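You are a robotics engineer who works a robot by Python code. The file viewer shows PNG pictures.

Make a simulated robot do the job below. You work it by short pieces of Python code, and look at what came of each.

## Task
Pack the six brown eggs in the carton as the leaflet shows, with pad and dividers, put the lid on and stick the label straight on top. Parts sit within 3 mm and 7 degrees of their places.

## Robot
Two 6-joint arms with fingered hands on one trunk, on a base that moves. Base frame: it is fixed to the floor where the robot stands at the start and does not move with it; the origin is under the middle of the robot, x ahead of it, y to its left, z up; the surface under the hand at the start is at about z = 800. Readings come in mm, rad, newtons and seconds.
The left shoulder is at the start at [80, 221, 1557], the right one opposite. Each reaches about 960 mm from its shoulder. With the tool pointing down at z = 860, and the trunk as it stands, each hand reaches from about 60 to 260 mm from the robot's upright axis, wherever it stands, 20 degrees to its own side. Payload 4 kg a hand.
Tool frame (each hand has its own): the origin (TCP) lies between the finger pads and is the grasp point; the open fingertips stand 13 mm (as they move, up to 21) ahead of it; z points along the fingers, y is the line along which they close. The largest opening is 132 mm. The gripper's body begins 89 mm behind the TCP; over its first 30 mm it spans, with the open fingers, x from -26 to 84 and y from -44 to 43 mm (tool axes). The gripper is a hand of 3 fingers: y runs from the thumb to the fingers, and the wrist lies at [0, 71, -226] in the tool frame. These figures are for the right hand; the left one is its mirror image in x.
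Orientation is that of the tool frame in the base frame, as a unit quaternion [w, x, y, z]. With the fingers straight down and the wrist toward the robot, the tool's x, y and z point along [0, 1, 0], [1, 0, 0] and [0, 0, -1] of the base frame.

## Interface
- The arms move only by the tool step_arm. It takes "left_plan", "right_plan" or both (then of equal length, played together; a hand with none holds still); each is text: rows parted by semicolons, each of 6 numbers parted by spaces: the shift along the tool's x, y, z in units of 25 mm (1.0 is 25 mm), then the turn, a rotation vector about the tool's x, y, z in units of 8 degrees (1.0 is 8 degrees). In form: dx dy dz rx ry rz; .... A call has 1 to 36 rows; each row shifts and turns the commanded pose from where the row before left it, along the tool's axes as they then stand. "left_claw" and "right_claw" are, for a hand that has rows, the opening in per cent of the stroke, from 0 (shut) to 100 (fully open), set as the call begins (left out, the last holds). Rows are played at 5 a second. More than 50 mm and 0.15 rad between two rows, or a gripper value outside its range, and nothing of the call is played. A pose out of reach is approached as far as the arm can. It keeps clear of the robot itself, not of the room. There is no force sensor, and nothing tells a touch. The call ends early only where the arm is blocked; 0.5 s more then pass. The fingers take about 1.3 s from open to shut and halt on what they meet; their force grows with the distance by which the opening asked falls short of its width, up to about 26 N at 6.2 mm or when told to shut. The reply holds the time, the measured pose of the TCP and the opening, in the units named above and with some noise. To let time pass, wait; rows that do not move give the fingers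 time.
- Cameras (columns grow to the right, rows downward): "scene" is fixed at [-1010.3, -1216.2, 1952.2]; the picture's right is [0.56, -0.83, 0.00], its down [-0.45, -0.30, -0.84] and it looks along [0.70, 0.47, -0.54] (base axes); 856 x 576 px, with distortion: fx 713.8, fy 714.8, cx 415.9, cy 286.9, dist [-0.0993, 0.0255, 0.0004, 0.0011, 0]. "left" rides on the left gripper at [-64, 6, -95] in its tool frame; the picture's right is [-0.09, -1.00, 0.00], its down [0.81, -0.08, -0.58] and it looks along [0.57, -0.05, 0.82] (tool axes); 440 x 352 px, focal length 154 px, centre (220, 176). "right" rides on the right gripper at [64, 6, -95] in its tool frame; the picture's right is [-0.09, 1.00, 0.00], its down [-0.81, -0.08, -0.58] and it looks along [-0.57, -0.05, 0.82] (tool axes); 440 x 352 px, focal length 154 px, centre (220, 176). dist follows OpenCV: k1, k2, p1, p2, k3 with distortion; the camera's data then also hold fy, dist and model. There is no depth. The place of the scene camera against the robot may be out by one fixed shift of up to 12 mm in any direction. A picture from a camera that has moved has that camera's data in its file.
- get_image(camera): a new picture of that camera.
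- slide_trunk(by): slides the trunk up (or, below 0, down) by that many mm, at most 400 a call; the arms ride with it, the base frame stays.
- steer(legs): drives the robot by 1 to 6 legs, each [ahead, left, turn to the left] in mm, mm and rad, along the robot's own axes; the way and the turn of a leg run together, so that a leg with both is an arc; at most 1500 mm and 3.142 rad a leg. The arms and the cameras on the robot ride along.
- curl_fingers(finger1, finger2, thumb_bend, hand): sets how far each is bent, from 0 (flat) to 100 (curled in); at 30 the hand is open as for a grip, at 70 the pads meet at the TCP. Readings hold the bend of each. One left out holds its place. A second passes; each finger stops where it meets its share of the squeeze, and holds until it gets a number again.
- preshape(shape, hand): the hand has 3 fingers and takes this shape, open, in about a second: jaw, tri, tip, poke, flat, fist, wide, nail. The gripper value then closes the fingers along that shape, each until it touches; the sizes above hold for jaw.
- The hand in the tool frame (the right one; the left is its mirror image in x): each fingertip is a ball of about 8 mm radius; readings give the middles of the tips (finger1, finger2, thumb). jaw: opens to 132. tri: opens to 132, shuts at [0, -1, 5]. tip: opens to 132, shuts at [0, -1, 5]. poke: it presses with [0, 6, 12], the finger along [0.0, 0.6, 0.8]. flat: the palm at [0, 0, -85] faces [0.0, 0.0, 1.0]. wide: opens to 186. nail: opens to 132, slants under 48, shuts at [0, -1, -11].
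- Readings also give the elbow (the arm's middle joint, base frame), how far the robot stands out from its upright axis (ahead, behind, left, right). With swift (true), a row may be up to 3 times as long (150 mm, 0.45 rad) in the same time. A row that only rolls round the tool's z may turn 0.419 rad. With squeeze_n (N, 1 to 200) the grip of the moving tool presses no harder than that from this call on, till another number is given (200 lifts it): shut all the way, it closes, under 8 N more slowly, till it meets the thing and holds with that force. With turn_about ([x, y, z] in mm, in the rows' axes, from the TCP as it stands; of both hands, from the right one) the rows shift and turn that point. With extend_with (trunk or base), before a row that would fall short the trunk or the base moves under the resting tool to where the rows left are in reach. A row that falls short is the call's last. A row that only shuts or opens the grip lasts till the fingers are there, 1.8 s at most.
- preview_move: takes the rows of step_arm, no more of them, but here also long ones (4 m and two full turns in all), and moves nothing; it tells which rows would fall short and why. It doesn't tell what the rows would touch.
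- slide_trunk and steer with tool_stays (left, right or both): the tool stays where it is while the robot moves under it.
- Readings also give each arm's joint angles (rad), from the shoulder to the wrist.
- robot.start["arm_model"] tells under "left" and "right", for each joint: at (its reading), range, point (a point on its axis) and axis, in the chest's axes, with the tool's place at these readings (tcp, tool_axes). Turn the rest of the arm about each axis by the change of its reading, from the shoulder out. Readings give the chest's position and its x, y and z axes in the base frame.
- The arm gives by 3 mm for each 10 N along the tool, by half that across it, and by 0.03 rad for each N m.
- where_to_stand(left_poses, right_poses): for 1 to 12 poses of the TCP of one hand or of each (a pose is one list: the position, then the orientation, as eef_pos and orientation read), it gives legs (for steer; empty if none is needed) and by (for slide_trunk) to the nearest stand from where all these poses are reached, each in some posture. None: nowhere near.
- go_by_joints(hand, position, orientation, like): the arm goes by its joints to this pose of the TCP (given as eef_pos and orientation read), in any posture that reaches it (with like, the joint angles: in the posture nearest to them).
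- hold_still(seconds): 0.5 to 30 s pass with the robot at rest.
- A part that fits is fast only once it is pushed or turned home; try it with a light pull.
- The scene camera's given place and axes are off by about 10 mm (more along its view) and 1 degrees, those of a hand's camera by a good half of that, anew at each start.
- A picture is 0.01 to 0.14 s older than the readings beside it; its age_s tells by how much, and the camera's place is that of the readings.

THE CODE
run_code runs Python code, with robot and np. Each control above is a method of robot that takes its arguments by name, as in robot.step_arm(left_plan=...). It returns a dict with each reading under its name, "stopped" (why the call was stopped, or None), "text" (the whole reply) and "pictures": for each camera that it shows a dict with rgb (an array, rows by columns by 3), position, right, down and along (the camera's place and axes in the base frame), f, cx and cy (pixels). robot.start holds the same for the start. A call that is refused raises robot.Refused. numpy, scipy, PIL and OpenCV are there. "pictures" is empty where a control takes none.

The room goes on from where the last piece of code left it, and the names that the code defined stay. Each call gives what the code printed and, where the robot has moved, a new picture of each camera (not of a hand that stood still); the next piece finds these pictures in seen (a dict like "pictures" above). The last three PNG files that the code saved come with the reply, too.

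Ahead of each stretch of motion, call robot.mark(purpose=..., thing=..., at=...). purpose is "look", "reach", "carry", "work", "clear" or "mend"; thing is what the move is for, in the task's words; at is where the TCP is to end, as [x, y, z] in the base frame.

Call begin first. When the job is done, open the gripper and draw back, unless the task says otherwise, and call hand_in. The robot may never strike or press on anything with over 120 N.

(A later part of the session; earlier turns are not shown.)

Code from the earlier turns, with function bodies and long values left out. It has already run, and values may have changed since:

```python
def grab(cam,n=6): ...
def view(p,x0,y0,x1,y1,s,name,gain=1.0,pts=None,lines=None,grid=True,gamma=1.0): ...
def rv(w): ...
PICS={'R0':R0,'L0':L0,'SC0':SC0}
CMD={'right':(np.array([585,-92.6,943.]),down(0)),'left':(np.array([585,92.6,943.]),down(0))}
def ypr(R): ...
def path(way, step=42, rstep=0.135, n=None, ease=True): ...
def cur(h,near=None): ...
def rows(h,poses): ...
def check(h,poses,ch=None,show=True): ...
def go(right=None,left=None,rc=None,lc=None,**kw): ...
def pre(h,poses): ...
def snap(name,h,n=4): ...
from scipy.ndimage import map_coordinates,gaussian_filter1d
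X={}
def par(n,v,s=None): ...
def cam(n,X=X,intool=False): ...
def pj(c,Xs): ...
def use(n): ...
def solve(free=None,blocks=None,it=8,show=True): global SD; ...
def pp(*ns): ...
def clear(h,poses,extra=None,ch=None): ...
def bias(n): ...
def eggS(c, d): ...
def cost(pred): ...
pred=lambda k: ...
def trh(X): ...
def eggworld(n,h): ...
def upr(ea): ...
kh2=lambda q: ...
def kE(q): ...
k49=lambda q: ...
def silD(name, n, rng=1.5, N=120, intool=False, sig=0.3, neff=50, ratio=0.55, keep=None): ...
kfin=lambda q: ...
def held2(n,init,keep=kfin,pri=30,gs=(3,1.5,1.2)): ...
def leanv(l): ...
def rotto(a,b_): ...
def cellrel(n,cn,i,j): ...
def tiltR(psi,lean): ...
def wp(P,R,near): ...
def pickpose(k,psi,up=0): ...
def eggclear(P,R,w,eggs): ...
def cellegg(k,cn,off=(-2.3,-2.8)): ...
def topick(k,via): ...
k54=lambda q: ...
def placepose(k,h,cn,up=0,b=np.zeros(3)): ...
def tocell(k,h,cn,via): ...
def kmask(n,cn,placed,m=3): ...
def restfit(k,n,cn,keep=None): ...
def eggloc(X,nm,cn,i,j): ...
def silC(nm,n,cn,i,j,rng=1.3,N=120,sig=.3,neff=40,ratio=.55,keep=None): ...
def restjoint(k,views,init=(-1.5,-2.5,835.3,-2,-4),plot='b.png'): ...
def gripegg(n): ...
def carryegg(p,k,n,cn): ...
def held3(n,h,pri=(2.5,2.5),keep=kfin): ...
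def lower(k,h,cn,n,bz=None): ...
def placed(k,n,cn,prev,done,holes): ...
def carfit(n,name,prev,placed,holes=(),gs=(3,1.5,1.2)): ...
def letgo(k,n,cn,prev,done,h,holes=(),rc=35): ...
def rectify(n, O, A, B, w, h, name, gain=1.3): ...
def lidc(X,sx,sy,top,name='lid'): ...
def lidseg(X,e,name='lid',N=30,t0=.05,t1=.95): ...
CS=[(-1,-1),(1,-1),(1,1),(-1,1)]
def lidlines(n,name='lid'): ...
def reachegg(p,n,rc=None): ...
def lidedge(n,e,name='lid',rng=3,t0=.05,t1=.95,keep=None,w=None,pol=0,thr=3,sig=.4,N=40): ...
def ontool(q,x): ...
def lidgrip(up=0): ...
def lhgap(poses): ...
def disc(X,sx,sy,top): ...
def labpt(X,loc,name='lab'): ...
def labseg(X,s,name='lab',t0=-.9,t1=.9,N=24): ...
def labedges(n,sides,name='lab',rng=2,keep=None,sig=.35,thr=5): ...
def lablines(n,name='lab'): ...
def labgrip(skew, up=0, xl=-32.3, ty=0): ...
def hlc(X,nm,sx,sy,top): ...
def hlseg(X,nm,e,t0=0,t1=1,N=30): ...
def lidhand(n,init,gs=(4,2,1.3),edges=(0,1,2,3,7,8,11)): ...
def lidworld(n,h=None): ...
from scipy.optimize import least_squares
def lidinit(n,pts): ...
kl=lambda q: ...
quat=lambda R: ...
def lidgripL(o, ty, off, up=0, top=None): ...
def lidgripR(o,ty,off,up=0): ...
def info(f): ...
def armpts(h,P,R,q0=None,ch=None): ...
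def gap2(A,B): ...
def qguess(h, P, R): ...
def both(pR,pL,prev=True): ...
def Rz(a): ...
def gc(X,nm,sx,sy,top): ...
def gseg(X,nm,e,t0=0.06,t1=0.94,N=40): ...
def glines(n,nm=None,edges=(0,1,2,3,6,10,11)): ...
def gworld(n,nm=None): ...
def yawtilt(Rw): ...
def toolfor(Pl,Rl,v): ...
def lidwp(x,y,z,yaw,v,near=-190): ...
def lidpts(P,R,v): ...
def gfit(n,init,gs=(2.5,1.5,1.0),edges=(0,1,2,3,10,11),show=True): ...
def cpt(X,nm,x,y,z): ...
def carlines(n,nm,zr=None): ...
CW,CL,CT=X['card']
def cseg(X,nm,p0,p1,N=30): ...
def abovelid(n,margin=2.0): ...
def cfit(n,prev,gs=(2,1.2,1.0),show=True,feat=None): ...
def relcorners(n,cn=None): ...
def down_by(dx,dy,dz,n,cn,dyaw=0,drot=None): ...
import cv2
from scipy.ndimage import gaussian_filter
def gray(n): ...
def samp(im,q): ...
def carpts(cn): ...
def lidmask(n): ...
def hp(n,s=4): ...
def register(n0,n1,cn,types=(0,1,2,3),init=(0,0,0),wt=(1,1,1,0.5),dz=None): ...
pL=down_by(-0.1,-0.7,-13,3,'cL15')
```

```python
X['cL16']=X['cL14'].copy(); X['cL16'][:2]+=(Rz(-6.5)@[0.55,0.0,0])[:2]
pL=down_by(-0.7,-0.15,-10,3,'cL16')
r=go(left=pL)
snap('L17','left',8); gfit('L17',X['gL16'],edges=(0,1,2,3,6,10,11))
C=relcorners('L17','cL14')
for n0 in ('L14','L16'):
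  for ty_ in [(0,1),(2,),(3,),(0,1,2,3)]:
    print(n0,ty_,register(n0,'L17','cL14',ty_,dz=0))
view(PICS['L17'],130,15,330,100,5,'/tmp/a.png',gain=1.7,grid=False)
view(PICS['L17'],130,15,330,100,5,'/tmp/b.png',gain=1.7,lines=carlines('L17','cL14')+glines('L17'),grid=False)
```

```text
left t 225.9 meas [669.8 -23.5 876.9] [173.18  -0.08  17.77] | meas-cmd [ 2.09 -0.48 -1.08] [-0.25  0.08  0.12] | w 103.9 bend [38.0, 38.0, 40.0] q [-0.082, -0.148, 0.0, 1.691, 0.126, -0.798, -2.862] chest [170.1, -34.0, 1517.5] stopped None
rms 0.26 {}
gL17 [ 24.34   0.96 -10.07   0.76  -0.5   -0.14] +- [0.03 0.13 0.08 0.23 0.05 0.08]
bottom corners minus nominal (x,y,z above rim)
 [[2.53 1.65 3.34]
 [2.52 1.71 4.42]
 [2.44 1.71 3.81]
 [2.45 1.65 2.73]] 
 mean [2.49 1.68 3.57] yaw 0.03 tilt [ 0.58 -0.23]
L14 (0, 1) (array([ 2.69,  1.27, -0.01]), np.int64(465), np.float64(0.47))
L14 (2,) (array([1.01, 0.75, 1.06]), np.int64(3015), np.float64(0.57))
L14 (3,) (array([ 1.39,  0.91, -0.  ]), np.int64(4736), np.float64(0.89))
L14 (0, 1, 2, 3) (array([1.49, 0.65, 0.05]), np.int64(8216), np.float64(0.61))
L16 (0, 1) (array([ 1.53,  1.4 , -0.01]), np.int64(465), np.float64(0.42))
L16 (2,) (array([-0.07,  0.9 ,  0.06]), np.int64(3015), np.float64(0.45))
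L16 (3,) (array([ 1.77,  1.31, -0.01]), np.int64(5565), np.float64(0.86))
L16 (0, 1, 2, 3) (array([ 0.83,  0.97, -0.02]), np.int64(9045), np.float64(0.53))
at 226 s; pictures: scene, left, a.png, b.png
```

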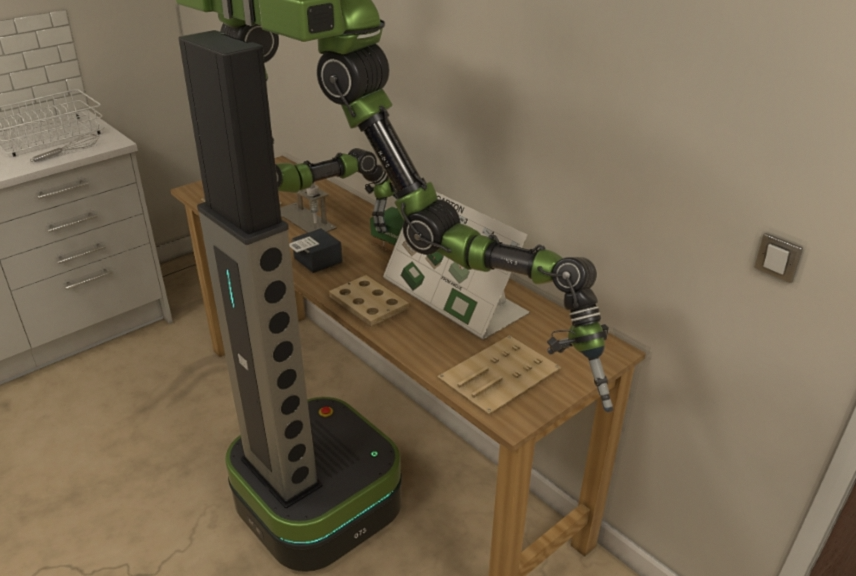

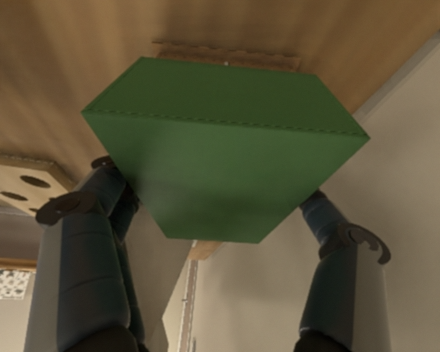

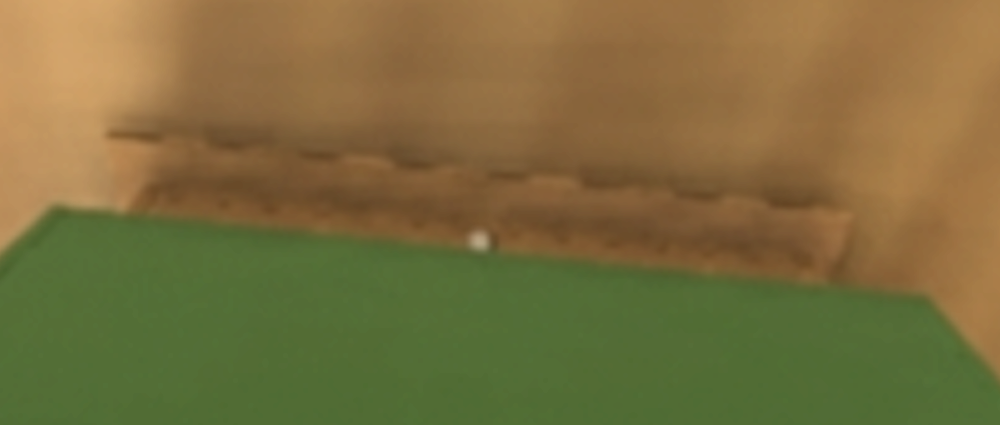

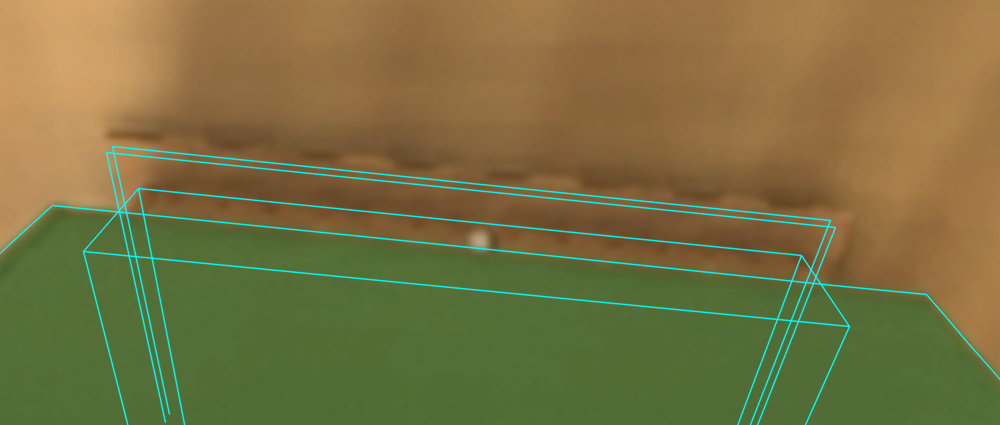

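```python
for n in ('L12','L13','L14','L15','L16','L17'): print(n,np.round(PICS[n]['tips'],1).tolist())
snap('L18','left',12); gfit('L18',X['gL17'],edges=(0,1,2,3,6,10,11))
def stripe_end(n):
    im=PICS[n]['rgb'].astype(float); b=im[:,:,2]-0.45*im[:,:,0]
    c=cam(n,X); q=pj(c,cpt(X,'cL14',0,CL,816))[0]; x0=int(round(q[0])); y0=int(round(q[1]))
    sub=b[y0-6:y0+6,x0-5:x0+8]; sub=sub-np.median(sub); return x0,y0,sub
np.set_printoptions(linewidth=200)
for n in ('L14','L15','L16','L17','L18'):
    Pw,Rw=gworld(n); Rc=Rz(X['cL14'][3]); d=X['lidd']; cen=Rc.T@(Pw+Rw@np.array([0,0,-d[2]])-X['cL14'][:3])
    t3=register('L14',n,'cL14',(3,))[0] if n!='L14' else np.zeros(3)
    t0=register('L14',n,'cL14',(0,2),dz=t3[2],init=(t3[0],0.5,t3[2]))[0] if n!='L14' else np.zeros(3)
    print(n,'lid bottom centre by readings',cen.round(2),'table reg',t3,'carton reg',t0,'=> rel',(cen-[t3[0],t0[1],t3[2]]).round(2))
x0,y0,sub=stripe_end('L18'); print(x0,y0); print(sub.round().astype(int))
x0,y0,sub=stripe_end('L14'); print(x0,y0); print(sub.round().astype(int))
```

```text
L12 [[-11.4, 61.1, 4.8], [12.3, 60.8, 4.9], [0.3, -59.0, 4.2]]
L13 [[-11.4, 61.1, 4.8], [12.3, 60.8, 4.9], [0.3, -59.0, 4.2]]
L14 [[-11.4, 61.1, 4.8], [12.3, 60.8, 4.9], [0.3, -59.0, 4.2]]
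L15 [[-11.4, 61.1, 4.8], [12.3, 60.8, 4.9], [0.3, -59.0, 4.2]]
L16 [[-11.4, 61.1, 4.8], [12.3, 60.8, 4.9], [0.3, -59.0, 4.2]]
L17 [[-12.2, 60.0, 5.6], [12.2, 60.7, 6.1], [0.3, -59.0, 4.2]]
rms 0.26 {}
gL18 [ 24.34   0.94 -10.07   0.74  -0.5   -0.13] +- [0.03 0.13 0.08 0.23 0.05 0.08]
L14 lid bottom centre by readings [-0.14 -3.43 38.03] table reg [0. 0. 0.] carton reg [0. 0. 0.] => rel [-0.14 -3.43 38.03]
L15 lid bottom centre by readings [ 0.38  1.84 26.53] table reg [ 0.15  2.03 -0.53] carton reg [ 0.06  0.79 -0.42] => rel [ 0.23  1.05 27.06]
L16 lid bottom centre by readings [ 1.3   0.41 14.92] table reg [ 0.47 -0.04  0.8 ] carton reg [ 0.48 -0.06  0.78] => rel [ 0.83  0.47 14.12]
L17 lid bottom centre by readings [2.49 1.66 3.56] table reg [ 1.1   0.81 -0.35] carton reg [ 1.39  0.62 -0.25] => rel [1.39 1.04 3.91]
L18 lid bottom centre by readings [2.48 1.67 3.56] table reg [ 1.12  0.86 -0.32] carton reg [ 1.39  0.62 -0.23] => rel [1.36 1.05 3.88]
225 66
[[-13 -13 -13 -12 -12 -11  -9 -10 -11 -11 -12 -13 -13]
 [-12 -14 -13 -13  -9  -3  -1  -5 -10 -11 -12 -13 -14]
 [-12 -12 -11  -9   0  10  11   7  -6 -12 -12 -13 -14]
 [-10 -10  -9  -6   4  15  18  14  -3 -13 -12 -12 -13]
 [ -6  -7  -6  -4   5  14  18  14  -1 -10 -10 -10 -11]
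 [ -4  -4  -4  -3   0   5   8   6  -1  -6  -5  -7  -8]
 [ -1  -1  -1  -1  -2  -1   1   0   0  -2  -2  -4  -4]
 [  1   2   1   1   1   0   0   0   1   1  -1  -1  -1]
 [  2   1   1   2   1   1   1   1   1   1   1   0   1]
 [  2   1   1   1   2   1   1   1   1   1   1   1   1]
 [  1   1   1   1   1   1   2   2   1   1   2   2   2]
 [  1   1   1   1   1   2   2   2   2   2   2   1   2]]
228 43
[[-1 -1 -1 -1 -1  0  0  0  1  0  0  1  1]
 [-1 -1 -1 -2 -1 -1  0  0  0  0  0  0  1]
 [-1  0  0  0  1  0  0  0  0  0 -1  0  0]
 [-3 -2  1  5  8  7  2  0 -1 -2 -2  0 -1]
 [-3 -1  3 11 19 18 10  1 -1 -3 -3  0 -1]
 [-1 -1  3 13 25 27 16  3  0  0 -2 -1  0]
 [-2 -1  2 13 26 30 19  5  1 -1 -2 -1 -2]
 [-2 -1  1 13 27 30 20  5  1  0 -2 -2 -3]
 [-3 -2  2 13 27 30 21  6  2 -1 -3 -3 -2]
 [-2 -1  2 14 28 31 23  8  2 -1 -3 -3 -3]
 [ 0  1  4 17 32 37 28  9  1  0 -2 -2 -2]
 [-1  0  6 23 40 44 33 12  2  1 -1 -1 -2]]
at 226 s; pictures: none, as the robot has not moved
```

```python
X['cL18']=X['cL14'].copy()
def relnow(n):
    Pw,Rw=gworld(n); Rc=Rz(X['cL14'][3]); d=X['lidd']; cen=Rc.T@(Pw+Rw@np.array([0,0,-d[2]])-X['cL14'][:3])
    t3=register('L14',n,'cL14',(3,))[0]
    t0=register('L14',n,'cL14',(0,2),dz=t3[2],init=(t3[0],t3[1],t3[2]))[0]
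    print(n,'by readings',cen.round(2),'table reg',t3,'carton reg',t0,'=> rel',(cen-[(t3[0]+t0[0])/2,t0[1],t3[2]]).round(2),'yaw',round(yawtilt(Rw)[0]-X['cL14'][3],2),'tilt',yawtilt(Rw)[1:].round(2))
pL=down_by(-1.2,-1.0,-1.0,2,'cL18',drot=(0.1,0.3,0))
r=go(left=pL)
snap('L19','left',10); gfit('L19',X['gL18'],edges=(0,1,2,3,6,10,11)); relnow('L19'); print(PICS['L19']['tips'])
view(PICS['L19'],130,15,330,100,5,'/tmp/b.png',gain=1.7,lines=carlines('L19','cL14')+glines('L19'),grid=False)
```

```text
left t 226.4 meas [669.3 -23.9 876.8] [173.27  -0.54  17.23] | meas-cmd [ 2.67  0.08 -0.21] [0.2  0.18 0.21] | w 103.9 bend [38.0, 38.0, 40.0] q [-0.089, -0.147, 0.0, 1.688, 0.112, -0.805, -2.85] chest [170.0, -34.0, 1517.5] stopped None
rms 0.24 {}
gL19 [ 24.36   0.9  -10.07   0.69  -0.52  -0.16] +- [0.03 0.13 0.08 0.23 0.05 0.08]
L19 by readings [1.57 1.2  3.12] table reg [1.05 1.06 0.31] carton reg [1.17 0.83 0.32] => rel [0.46 0.37 2.81] yaw 0.17 tilt [0.1  0.23]
[[-12.2  60.    5.6]
 [ 12.2  60.7   6.1]
 [  0.3 -59.    4.2]]
at 226 s; pictures: scene, b.png
```

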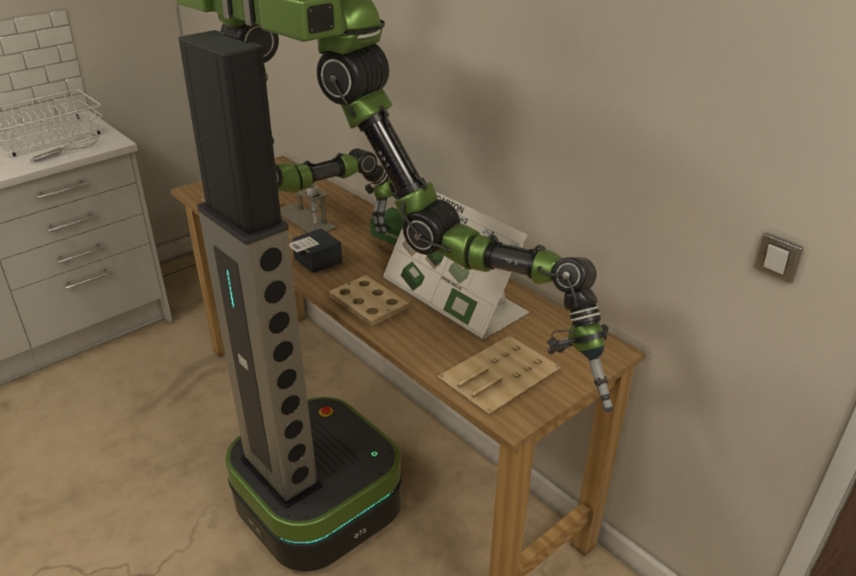

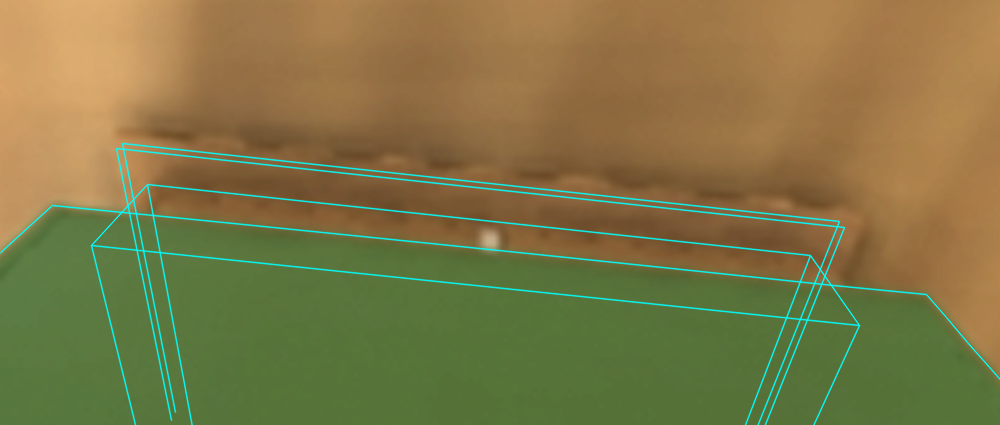

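```python
X['cL19']=X['cL14'].copy()
pL=down_by(-0.35,-0.25,-8.0,4,'cL19',dyaw=-0.08)
r=go(left=pL)
snap('L20','left',10); gfit('L20',X['gL19'],edges=(0,1,2,3,6,10,11)); relnow('L20'); print(PICS['L20']['tips'])
view(PICS['L20'],130,15,330,100,5,'/tmp/b.png',gain=1.7,lines=carlines('L20','cL14')+glines('L20'),grid=False)
```

```text
left t 227.5 meas [667.3 -24.7 872.7] [173.09  -0.17  17.36] | meas-cmd [ 1.02 -0.51  3.69] [ 0.03 -0.16  0.11] | w 103.3 bend [38.0, 38.0, 40.0] q [-0.091, -0.147, 0.0, 1.67, 0.113, -0.78, -2.852] chest [169.1, -34.0, 1517.9] stopped None
rms 0.27 {}
gL20 [ 24.5    1.48 -10.67   1.06  -0.43  -0.01] +- [0.03 0.13 0.08 0.23 0.05 0.08]
L20 by readings [-0.47  0.83 -1.05] table reg [0.57 0.87 0.33] carton reg [0.68 0.92 0.42] => rel [-1.1  -0.09 -1.38] yaw -0.06 tilt [0.9  0.09]
[[-11.1  60.9   6.1]
 [ 12.3  60.5   5.8]
 [  0.3 -59.    4.2]]
at 227 s; pictures: scene, left, b.png
```

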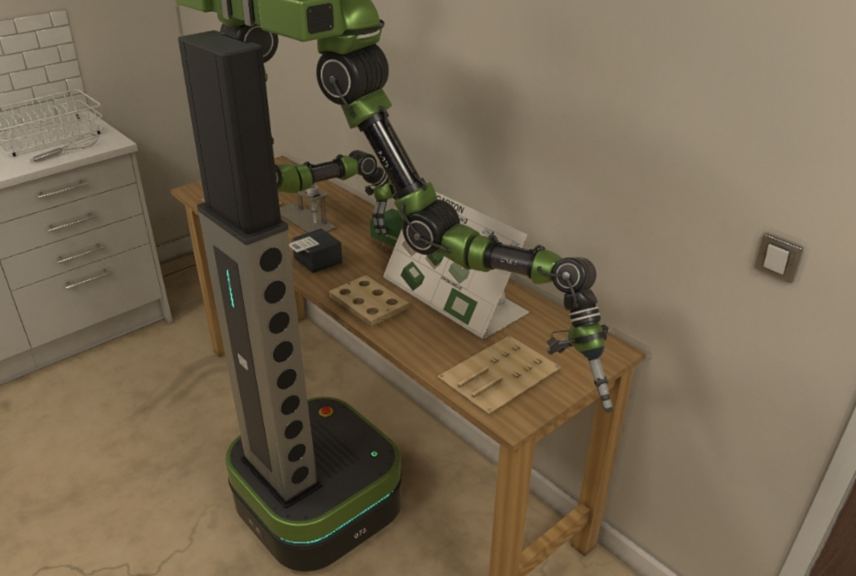

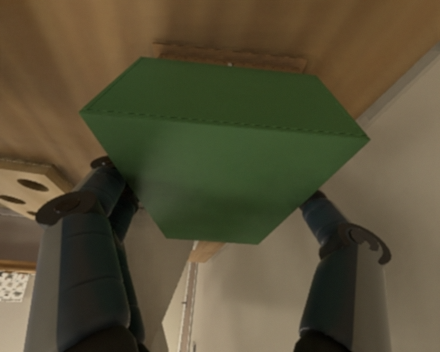

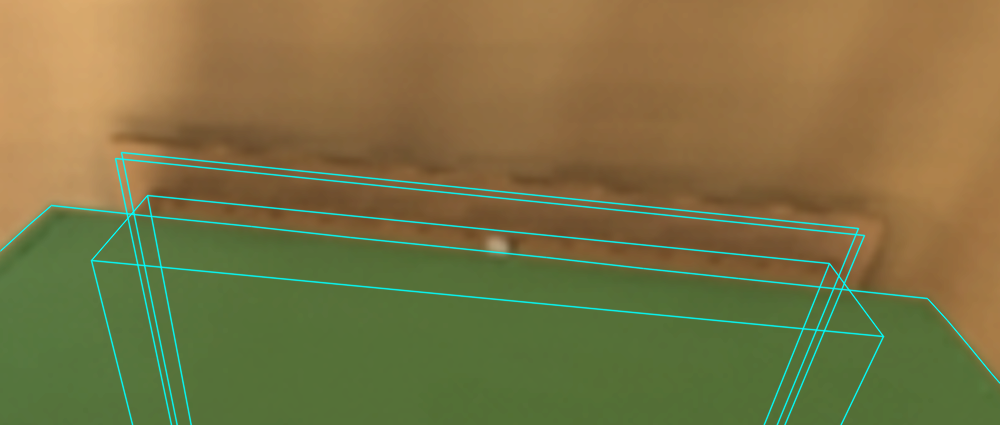

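```python
X['cL20']=X['cL14'].copy()
robot.mark(purpose='mend',thing='lid',at=[668,-24,871])
p1=down_by(0.3,0,3.0,2,'cL20',drot=(0,-0.7,0))
sv=CMD['left']; CMD['left']=p1[-1]; p2=down_by(0.9,0,0,2,'cL20'); CMD['left']=sv
r=go(left=p1+p2)
snap('L21','left',10); gfit('L21',X['gL20'],edges=(0,1,2,3,6,10,11)); relnow('L21'); print(PICS['L21']['tips'])
view(PICS['L21'],130,15,330,100,5,'/tmp/b.png',gain=1.7,lines=carlines('L21','cL14')+glines('L21'),grid=False)
```

```text
left t 228.4 meas [667.4 -24.3 872.1] [173.17   0.38  17.25] | meas-cmd [ 0.46 -0.03  0.07] [ 0.15 -0.03  0.19] | w 103.4 bend [38.0, 38.0, 40.0] q [-0.093, -0.152, 0.0, 1.676, 0.112, -0.771, -2.854] chest [170.1, -34.4, 1518.1] stopped None
rms 0.26 {}
gL21 [ 24.42   1.31 -10.17   0.9   -0.66  -0.12] +- [0.03 0.13 0.08 0.23 0.05 0.08]
L21 by readings [ 0.25  1.   -1.64] table reg [-0.16  0.15  0.57] carton reg [0.04 0.65 0.59] => rel [ 0.31  0.35 -2.21] yaw 0.07 tilt [1.17 0.38]
[[-11.1  60.9   6.1]
 [ 12.3  60.5   5.8]
 [  0.3 -59.    4.2]]
at 229 s; pictures: scene, b.png
```

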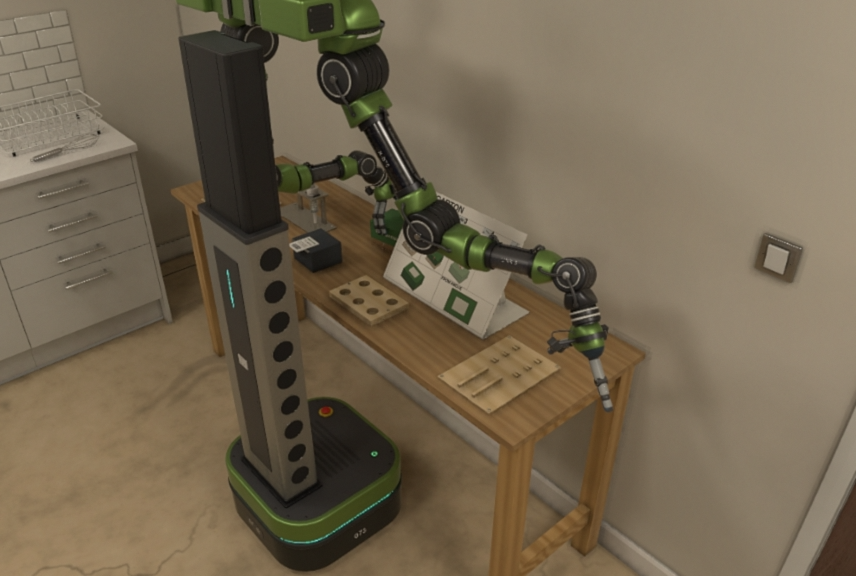

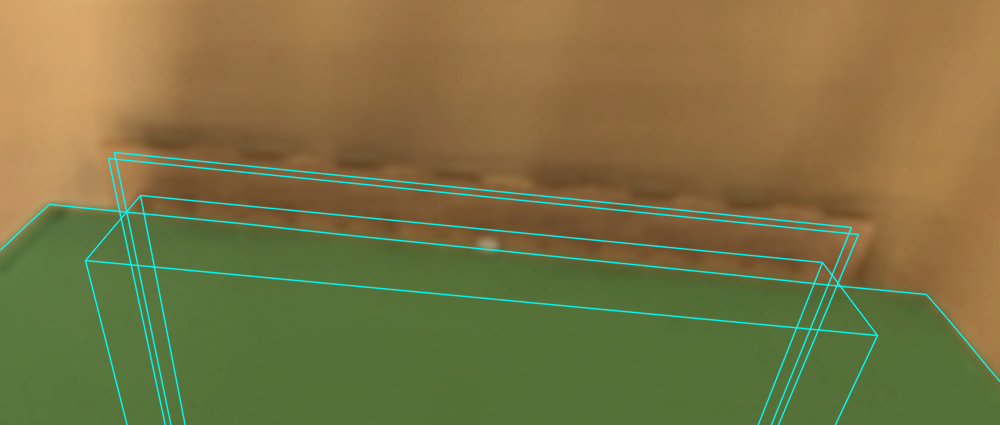

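```python
X['cL21']=X['cL14'].copy()
robot.mark(purpose='carry',thing='lid',at=[668,-24,847])
pL=down_by(0.1,0,-4.0,4,'cL21')
r=go(left=pL)
snap('L22','left',10); gfit('L22',X['gL21'],edges=(0,1,2,3,6,10,11)); relnow('L22'); print(PICS['L22']['tips'])
view(PICS['L22'],130,15,330,100,5,'/tmp/b.png',gain=1.7,lines=carlines('L22','cL14')+glines('L22'),grid=False)
```

```text
left t 229.6 meas [668.3 -25.7 868.8] [173.09   0.39  17.26] | meas-cmd [ 1.27 -1.42  0.77] [ 0.14 -0.04  0.11] | w 103.4 bend [38.0, 38.0, 40.0] q [-0.093, -0.15, 0.0, 1.663, 0.112, -0.763, -2.854] chest [170.2, -34.3, 1518.1] stopped None
rms 0.27 {}
gL22 [ 24.43   1.31 -10.16   0.91  -0.69  -0.13] +- [0.03 0.13 0.08 0.23 0.05 0.08]
L22 by readings [ 0.75 -0.2  -4.83] table reg [0.75 0.1  0.59] carton reg [ 0.8  -0.09  0.9 ] => rel [-0.02 -0.11 -5.42] yaw 0.02 tilt [1.18 0.4 ]
[[-11.1  60.9   6.1]
 [ 12.3  60.5   5.8]
 [  0.3 -59.    4.2]]
at 230 s; pictures: scene, left, b.png
```

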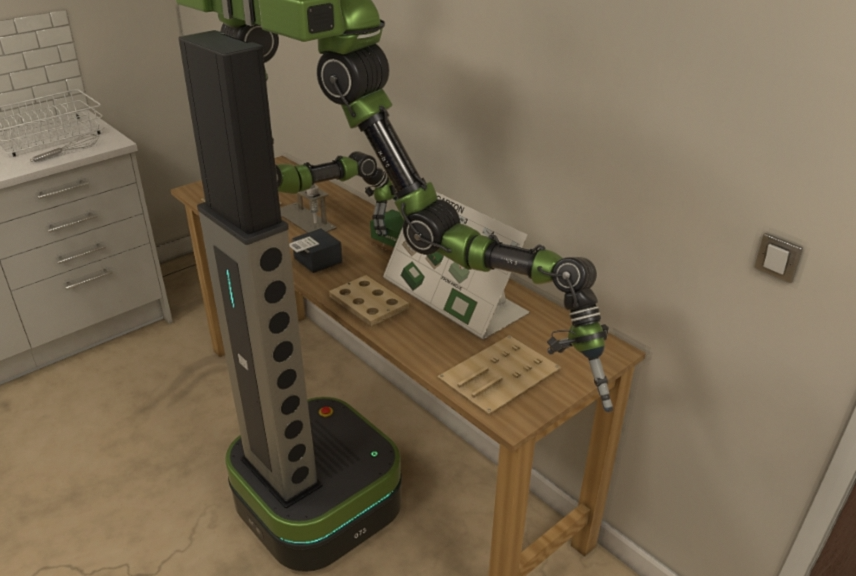

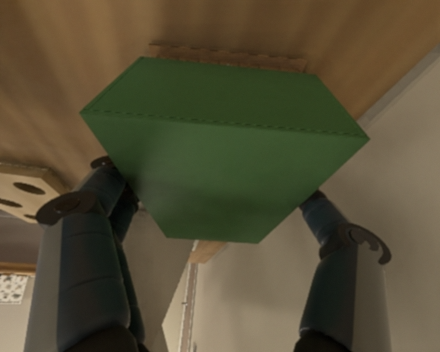

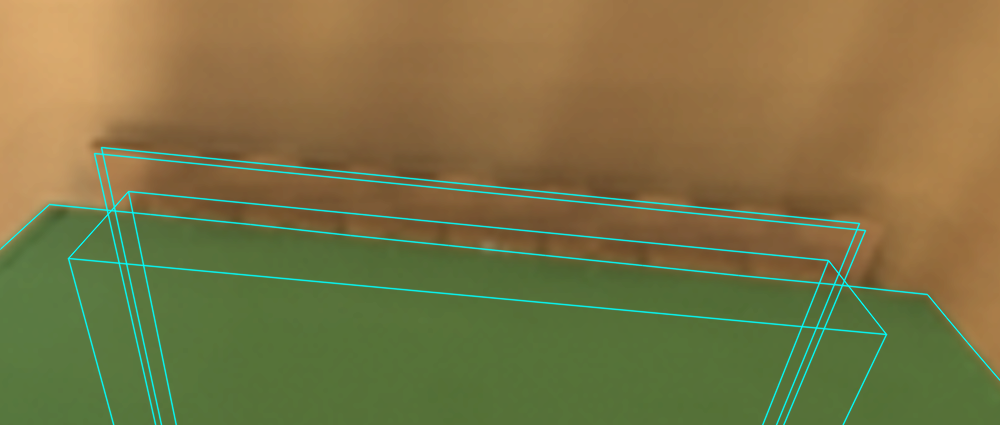

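```python
X['cL22']=X['cL14'].copy()
pL=down_by(0,0,-21.5,7,'cL22',drot=(-0.3,0.9,0))
r=go(left=pL)
snap('L23','left',10); gfit('L23',X['gL22'],edges=(0,1,2,3,10,11)); relnow('L23'); print(PICS['L23']['tips'], gworld('L23')[0])
view(PICS['L23'],120,15,340,110,4.5,'/tmp/b.png',gain=1.7,grid=False)
PICS['SC11']=grab('scene',6); view(PICS['SC11'],355,190,425,260,12,'/tmp/a.png',gain=1.8,grid=False)
```

```text
left t 231.2 meas [669.5 -24.4 846.4] [173.1   -0.56  17.8 ] | meas-cmd [ 1.74 -0.28  0.01] [-0.08  0.04  0.13] | w 103.4 bend [38.0, 38.0, 40.0] q [-0.084, -0.127, 0.0, 1.581, 0.14, -0.717, -2.876] chest [170.0, -34.3, 1518.2] stopped None
rms 0.28 {}
gL23 [ 24.45   1.26 -10.3    0.76  -0.92  -0.22] +- [0.04 0.13 0.08 0.24 0.06 0.09]
L23 by readings [  1.37   1.32 -26.63] table reg [ 1.07  1.98 -0.33] carton reg [ 1.    1.61 -0.34] => rel [  0.33  -0.29 -26.3 ] yaw 0.07 tilt [0.06 0.13]
[[-11.1  60.9   6.1]
 [ 12.3  60.5   5.8]
 [  0.3 -59.    4.2]] [665.9  -43.76 864.03]
at 231 s; pictures: scene, left, b.png, a.png
```

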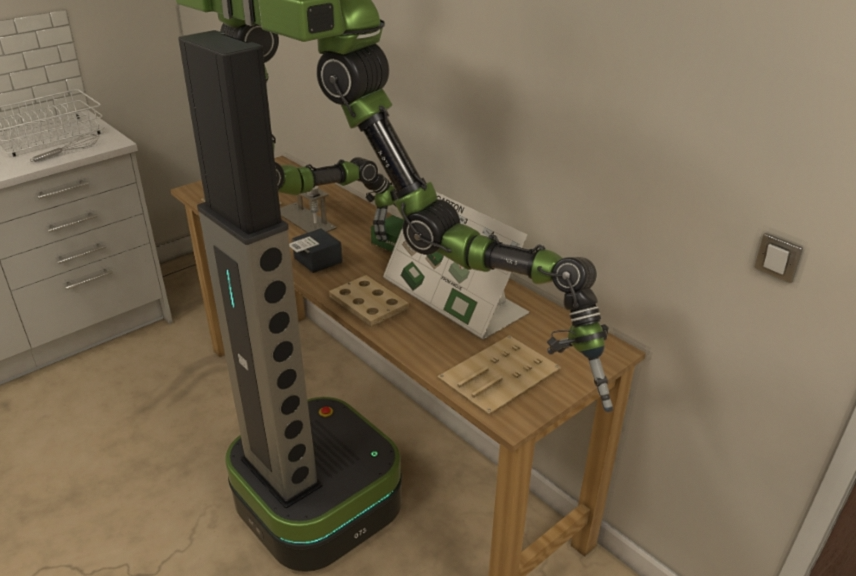

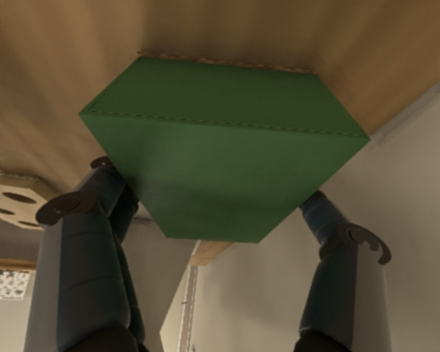

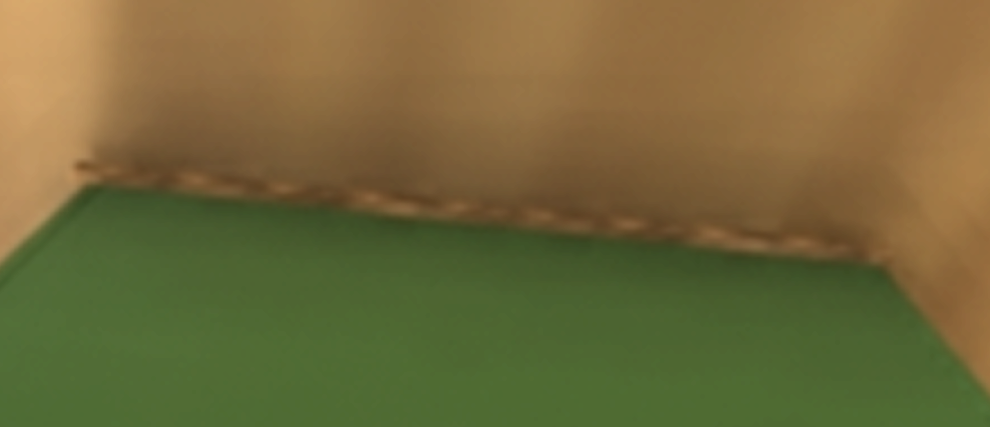

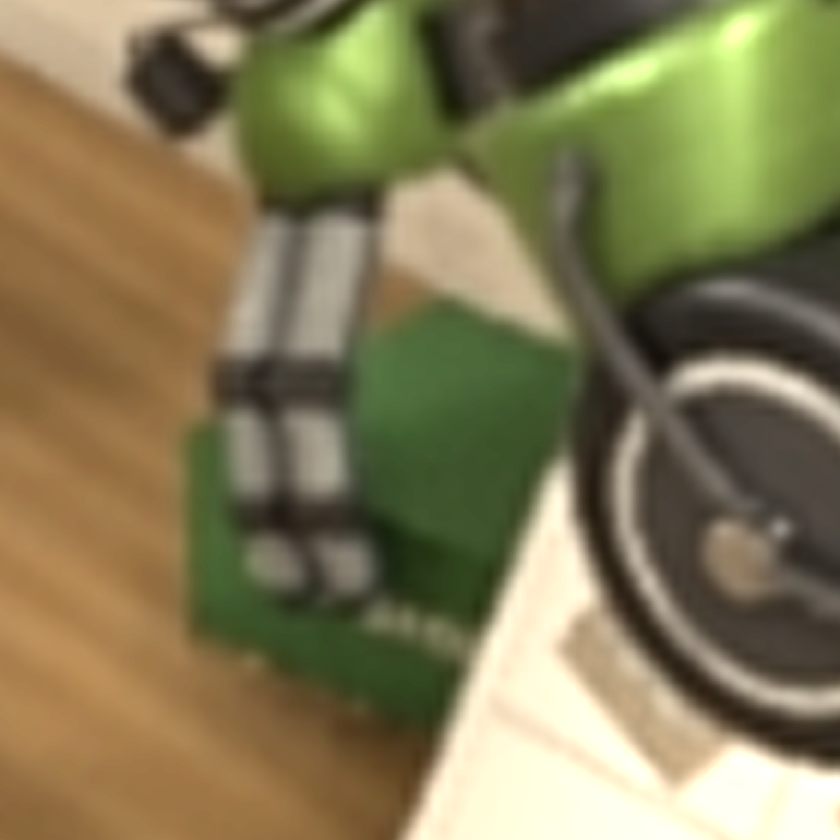

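```python
X['cL23']=X['cL14'].copy()
robot.mark(purpose='work',thing='lid',at=[668,-24,845])
pL=down_by(0,0,-6,3,'cL23')
r=go(left=pL,lc=0,squeeze_n=18)
snap('L24','left',10); gfit('L24',X['gL23'],edges=(0,1,2,3,10,11)); relnow('L24'); print(PICS['L24']['tips'], gworld('L24')[0])
view(PICS['L24'],120,15,340,110,4.5,'/tmp/b.png',gain=1.7,grid=False)
```

```text
left t 232.2 meas [670.2 -25.2 846.8] [173.18  -0.56  17.97] | meas-cmd [ 2.44 -1.08  6.41] [-0.25  0.06  0.2 ] | w 101.4 bend [38.0, 38.0, 41.0] q [-0.082, -0.122, 0.0, 1.569, 0.145, -0.714, -2.88] chest [167.9, -33.5, 1517.7] stopped None
rms 0.27 {}
gL24 [ 24.61   1.95 -11.07   0.55  -1.04  -0.21] +- [0.04 0.13 0.08 0.24 0.06 0.09]
L24 by readings [  1.53   0.08 -25.62] table reg [0.99 0.98 0.78] carton reg [1.3  0.48 0.78] => rel [  0.39  -0.4  -26.4 ] yaw -0.01 tilt [-0.14  0.11]
[[-12.   61.6   5.6]
 [ 12.2  60.9   5.3]
 [  0.3 -58.    3.9]] [666.15 -45.   865.03]
at 232 s; pictures: scene, b.png
```

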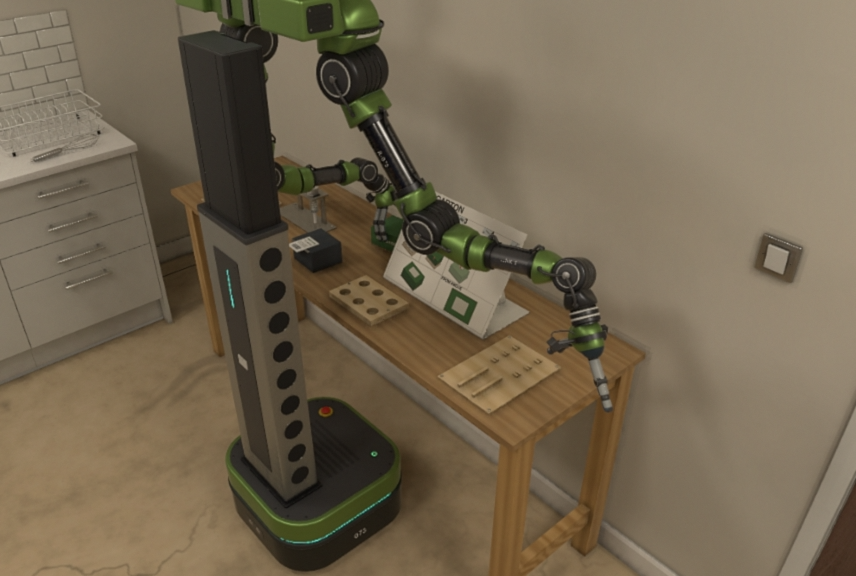

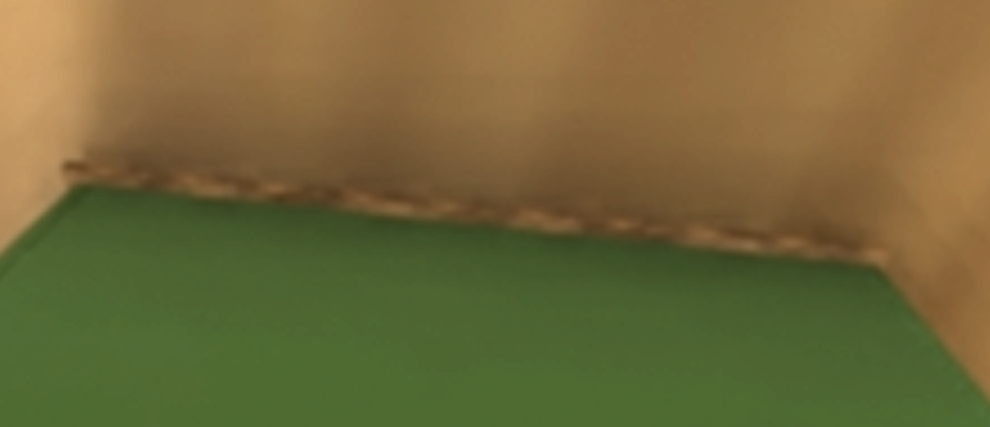

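```python
Pl,Rl=labgrip(-9,0); print(Pl,ypr(Rl),X['lab'],X['labd'])
l0=cur('left',-190); print(np.round(l0,1))
ls=[l0[0],l0[1],l0[2]+6]+l0[3:]
hold=[(np.array(ls[:3]),CMD['left'][1].copy())]*3
gl=wp(Pl,Rl,-120)
prel=[gl[0]+3,gl[1]-6,gl[2]+32,gl[3]-1,-5,0]
way=[ls,[ls[0],ls[1]+8,ls[2]+48,-186,0,15],[600,5,925,-172,-3,8],[450,70,930,-135,-8,2],prel]
pL=hold+path(way,step=36,rstep=0.12); check('left',pL); clear('left',pL); pre('left',pL)
print(np.round([a for a,b in pL]).astype(int).tolist())
```

```text
[361.17 143.33 880.41] [-116.88   -0.      0.  ] [397.4  130.96 875.99 -17.88   0.37   0.03] [40.59 30.52]
[ 667.8  -24.1  840.4 -187.    -0.5   17.7]
left 17 0.12/6 0.12/6 0.12/6 0.14/6 0.19/6 0.38/6 0.55/6 0.56/3 0.51/3 0.47/3 0.44/3 0.40/3 0.36/3 0.34/3 0.33/3 0.31/5 0.29/5 [-0.75 -0.83  0.    2.23 -0.53 -1.72 -1.05]
leaflet gap [133, 133, 133, 131, 130, 123, 120, 124, 132, 142, 155, 171, 190, 213, 236, 258, 266] wall gap 48.0
every row is in reach
left fingertips at the last pose, as now bent (base frame): [[326.0, 89.0, 912.0], [347.0, 78.0, 912.0], [392.0, 188.0, 903.0]]
[[668, -24, 846], [668, -24, 846], [668, -24, 846], [668, -22, 864], [667, -15, 897], [641, -6, 915], [611, 1, 924], [583, 11, 926], [557, 21, 927], [532, 30, 929], [508, 41, 929], [482, 53, 930], [454, 68, 930], [425, 86, 928], [398, 107, 922], [373, 129, 915], [364, 137, 912]]
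at 232 s; pictures: scene
```

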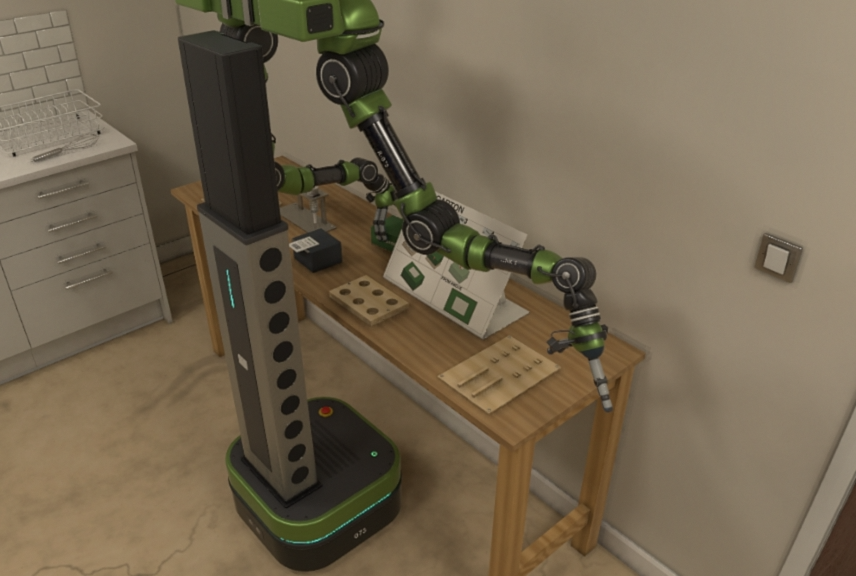

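```python
p1=hold+path([ls,way[1]],n=3)
robot.mark(purpose='clear',thing='lid',at=[float(x) for x in np.round(p1[-1][0])])
r=go(left=p1,lc=100)
snap('L25','left',8); use('L25')
par('lid3',[665.6,-44.5,864.3,-6.5],(4,4,0.6,2))
for rng in (3,1.5,1.0):
    for e in (0,1,2,3,10,11): lidedge('L25',e,'lid3',rng=rng)
    solve(free=['lid3','dL25'],blocks=lambda k:k.startswith('lid3'),show=(rng<1.2))
pp('lid3','dL25')
view(PICS['L25'],110,30,340,230,4.3,'/tmp/a.png',gain=1.5,lines=lidlines('L25','lid3'),grid=False)
```

```text
left t 233.8 meas [668.1 -16.5 895. ] [174.07   0.29  14.95] | meas-cmd [ 0.34 -0.38  0.61] [ 0.02 -0.29  0.07] | w 130.6 bend [30.0, 30.0, 31.0] q [-0.099, -0.164, 0.0, 1.761, 0.042, -0.853, -2.81] chest [169.7, -34.2, 1516.6] stopped None
rms 0.23 {}
lid3 [666.03 -43.62 864.77  -6.31] +- [0.55 0.55 0.41 0.14]
dL25 [-0.01 -0.02 -0.39 -0.87  0.09 -0.  ] +- [0.54 0.54 0.41 0.81 0.89 0.9 ]
at 234 s; pictures: scene, left, a.png
```

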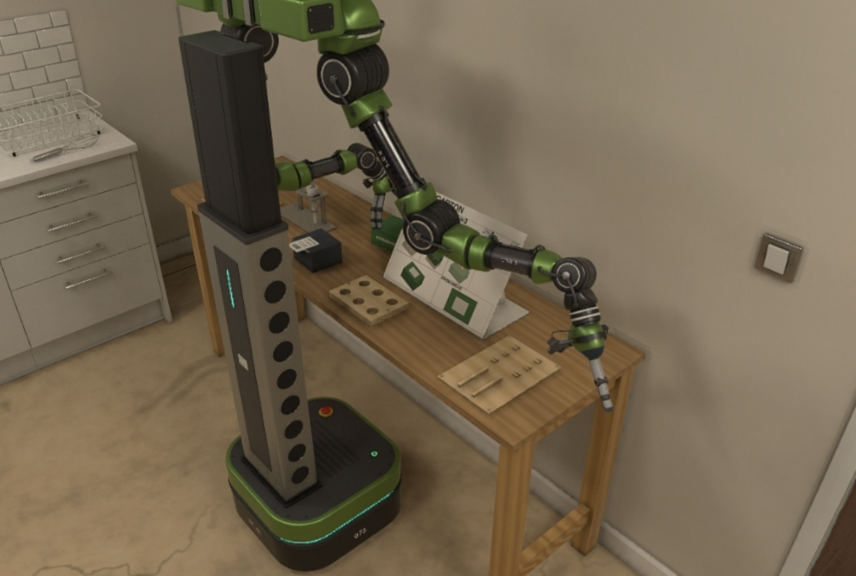

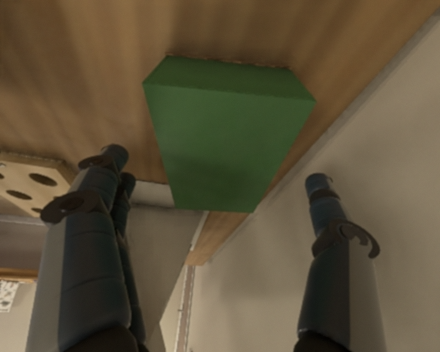

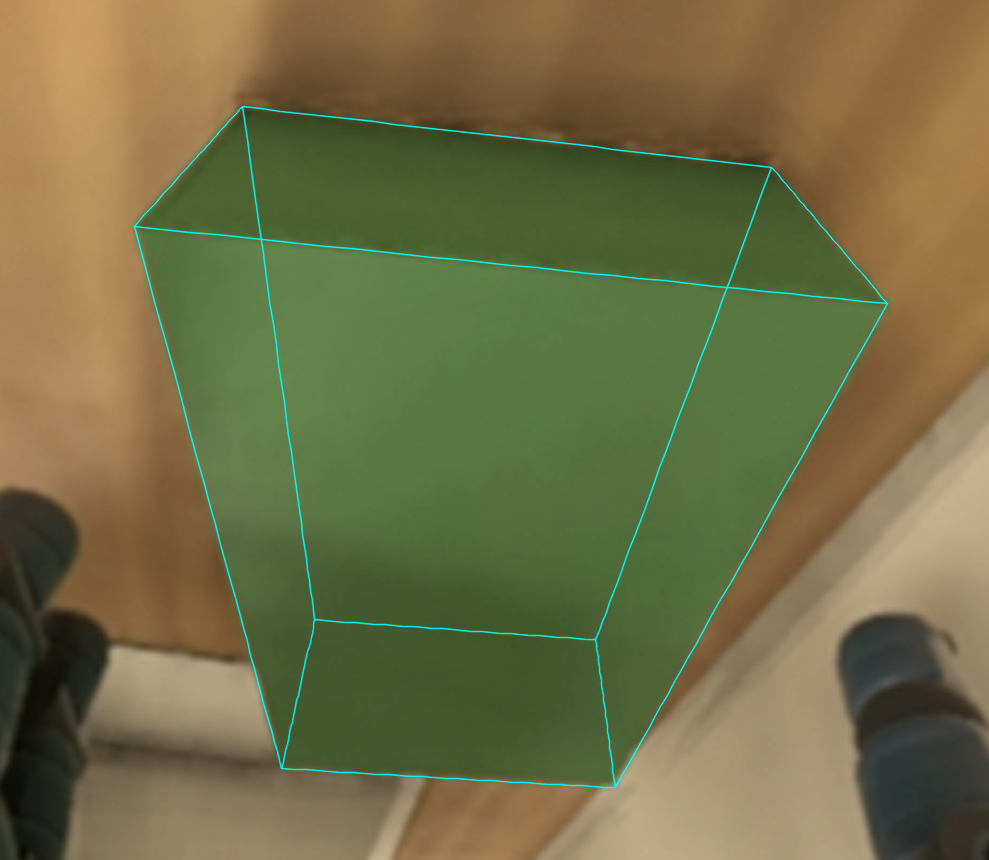

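```python
l0=cur('left',-190)
gl=[360.8,142.6,880.4,-116.8,0,0]
way=[l0,[600,10,922,-172,-3,8],[450,72,928,-135,-8,2],[gl[0]+3,gl[1]-4,gl[2]+26,gl[3]-1,-4,0],gl]
pL=path(way,step=34,rstep=0.12); check('left',pL); print(np.round([a for a,b in pL]).astype(int).tolist())
t=robot.preview_move(left_plan=rows('left',pL))['text']; print(t)
```

```text
left 14 0.28/6 0.45/6 0.59/3 0.54/3 0.49/3 0.46/3 0.42/3 0.39/3 0.35/3 0.33/3 0.32/3 0.31/5 0.22/5 0.19/5 [-0.96 -0.78  0.    2.11 -0.5  -1.82 -0.83]
[[654, -11, 901], [628, -1, 914], [600, 10, 922], [574, 20, 924], [549, 29, 925], [525, 38, 926], [501, 48, 927], [476, 59, 928], [448, 73, 928], [422, 90, 926], [397, 109, 922], [374, 129, 915], [361, 142, 891], [361, 143, 880]]
every row is in reach
left fingertips at the last pose, as now bent (base frame): [[317.0, 82.0, 875.0], [338.0, 71.0, 875.0], [395.0, 210.0, 876.0]]
at 234 s; pictures: scene
```

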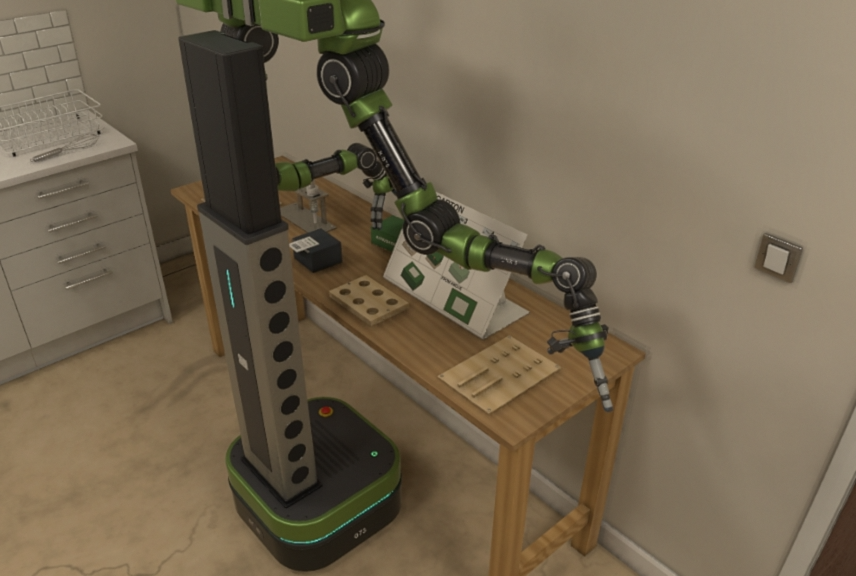

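```python
top=[gl[0],gl[1],gl[2]+21,gl[3],-2.5,0]
way=[l0,[600,10,922,-172,-3,8],[450,72,926,-135,-8,2],[378,126,915,-120,-6,0],top]
pL=path(way,step=34,rstep=0.12)+path([top,gl],n=3,ease=False); check('left',pL)
t=robot.preview_move(left_plan=rows('left',pL))['text']; print(t[:60])
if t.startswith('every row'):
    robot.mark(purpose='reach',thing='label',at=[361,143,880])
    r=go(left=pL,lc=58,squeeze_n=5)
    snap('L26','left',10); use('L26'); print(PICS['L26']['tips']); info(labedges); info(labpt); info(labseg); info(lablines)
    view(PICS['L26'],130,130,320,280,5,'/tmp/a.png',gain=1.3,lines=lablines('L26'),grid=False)
```

```text
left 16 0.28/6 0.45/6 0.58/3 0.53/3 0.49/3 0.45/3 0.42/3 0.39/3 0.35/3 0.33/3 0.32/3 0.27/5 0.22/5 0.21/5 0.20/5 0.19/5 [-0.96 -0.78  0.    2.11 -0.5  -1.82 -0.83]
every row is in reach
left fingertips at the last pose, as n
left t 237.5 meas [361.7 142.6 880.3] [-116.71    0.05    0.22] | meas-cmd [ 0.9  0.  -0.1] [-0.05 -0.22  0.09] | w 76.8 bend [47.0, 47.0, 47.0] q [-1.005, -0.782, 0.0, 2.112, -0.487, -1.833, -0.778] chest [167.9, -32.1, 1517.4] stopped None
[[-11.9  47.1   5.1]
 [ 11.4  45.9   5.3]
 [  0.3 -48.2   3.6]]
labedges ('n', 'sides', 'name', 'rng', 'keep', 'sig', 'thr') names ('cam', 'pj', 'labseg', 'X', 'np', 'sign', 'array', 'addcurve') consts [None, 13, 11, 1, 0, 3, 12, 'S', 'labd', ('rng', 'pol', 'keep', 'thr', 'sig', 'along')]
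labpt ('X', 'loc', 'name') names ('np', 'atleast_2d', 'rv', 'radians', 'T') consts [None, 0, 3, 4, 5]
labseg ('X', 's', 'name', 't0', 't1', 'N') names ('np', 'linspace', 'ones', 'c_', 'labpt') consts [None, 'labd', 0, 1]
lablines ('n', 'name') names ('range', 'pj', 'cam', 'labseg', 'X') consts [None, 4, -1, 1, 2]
at 237 s; pictures: scene, left, a.png
```

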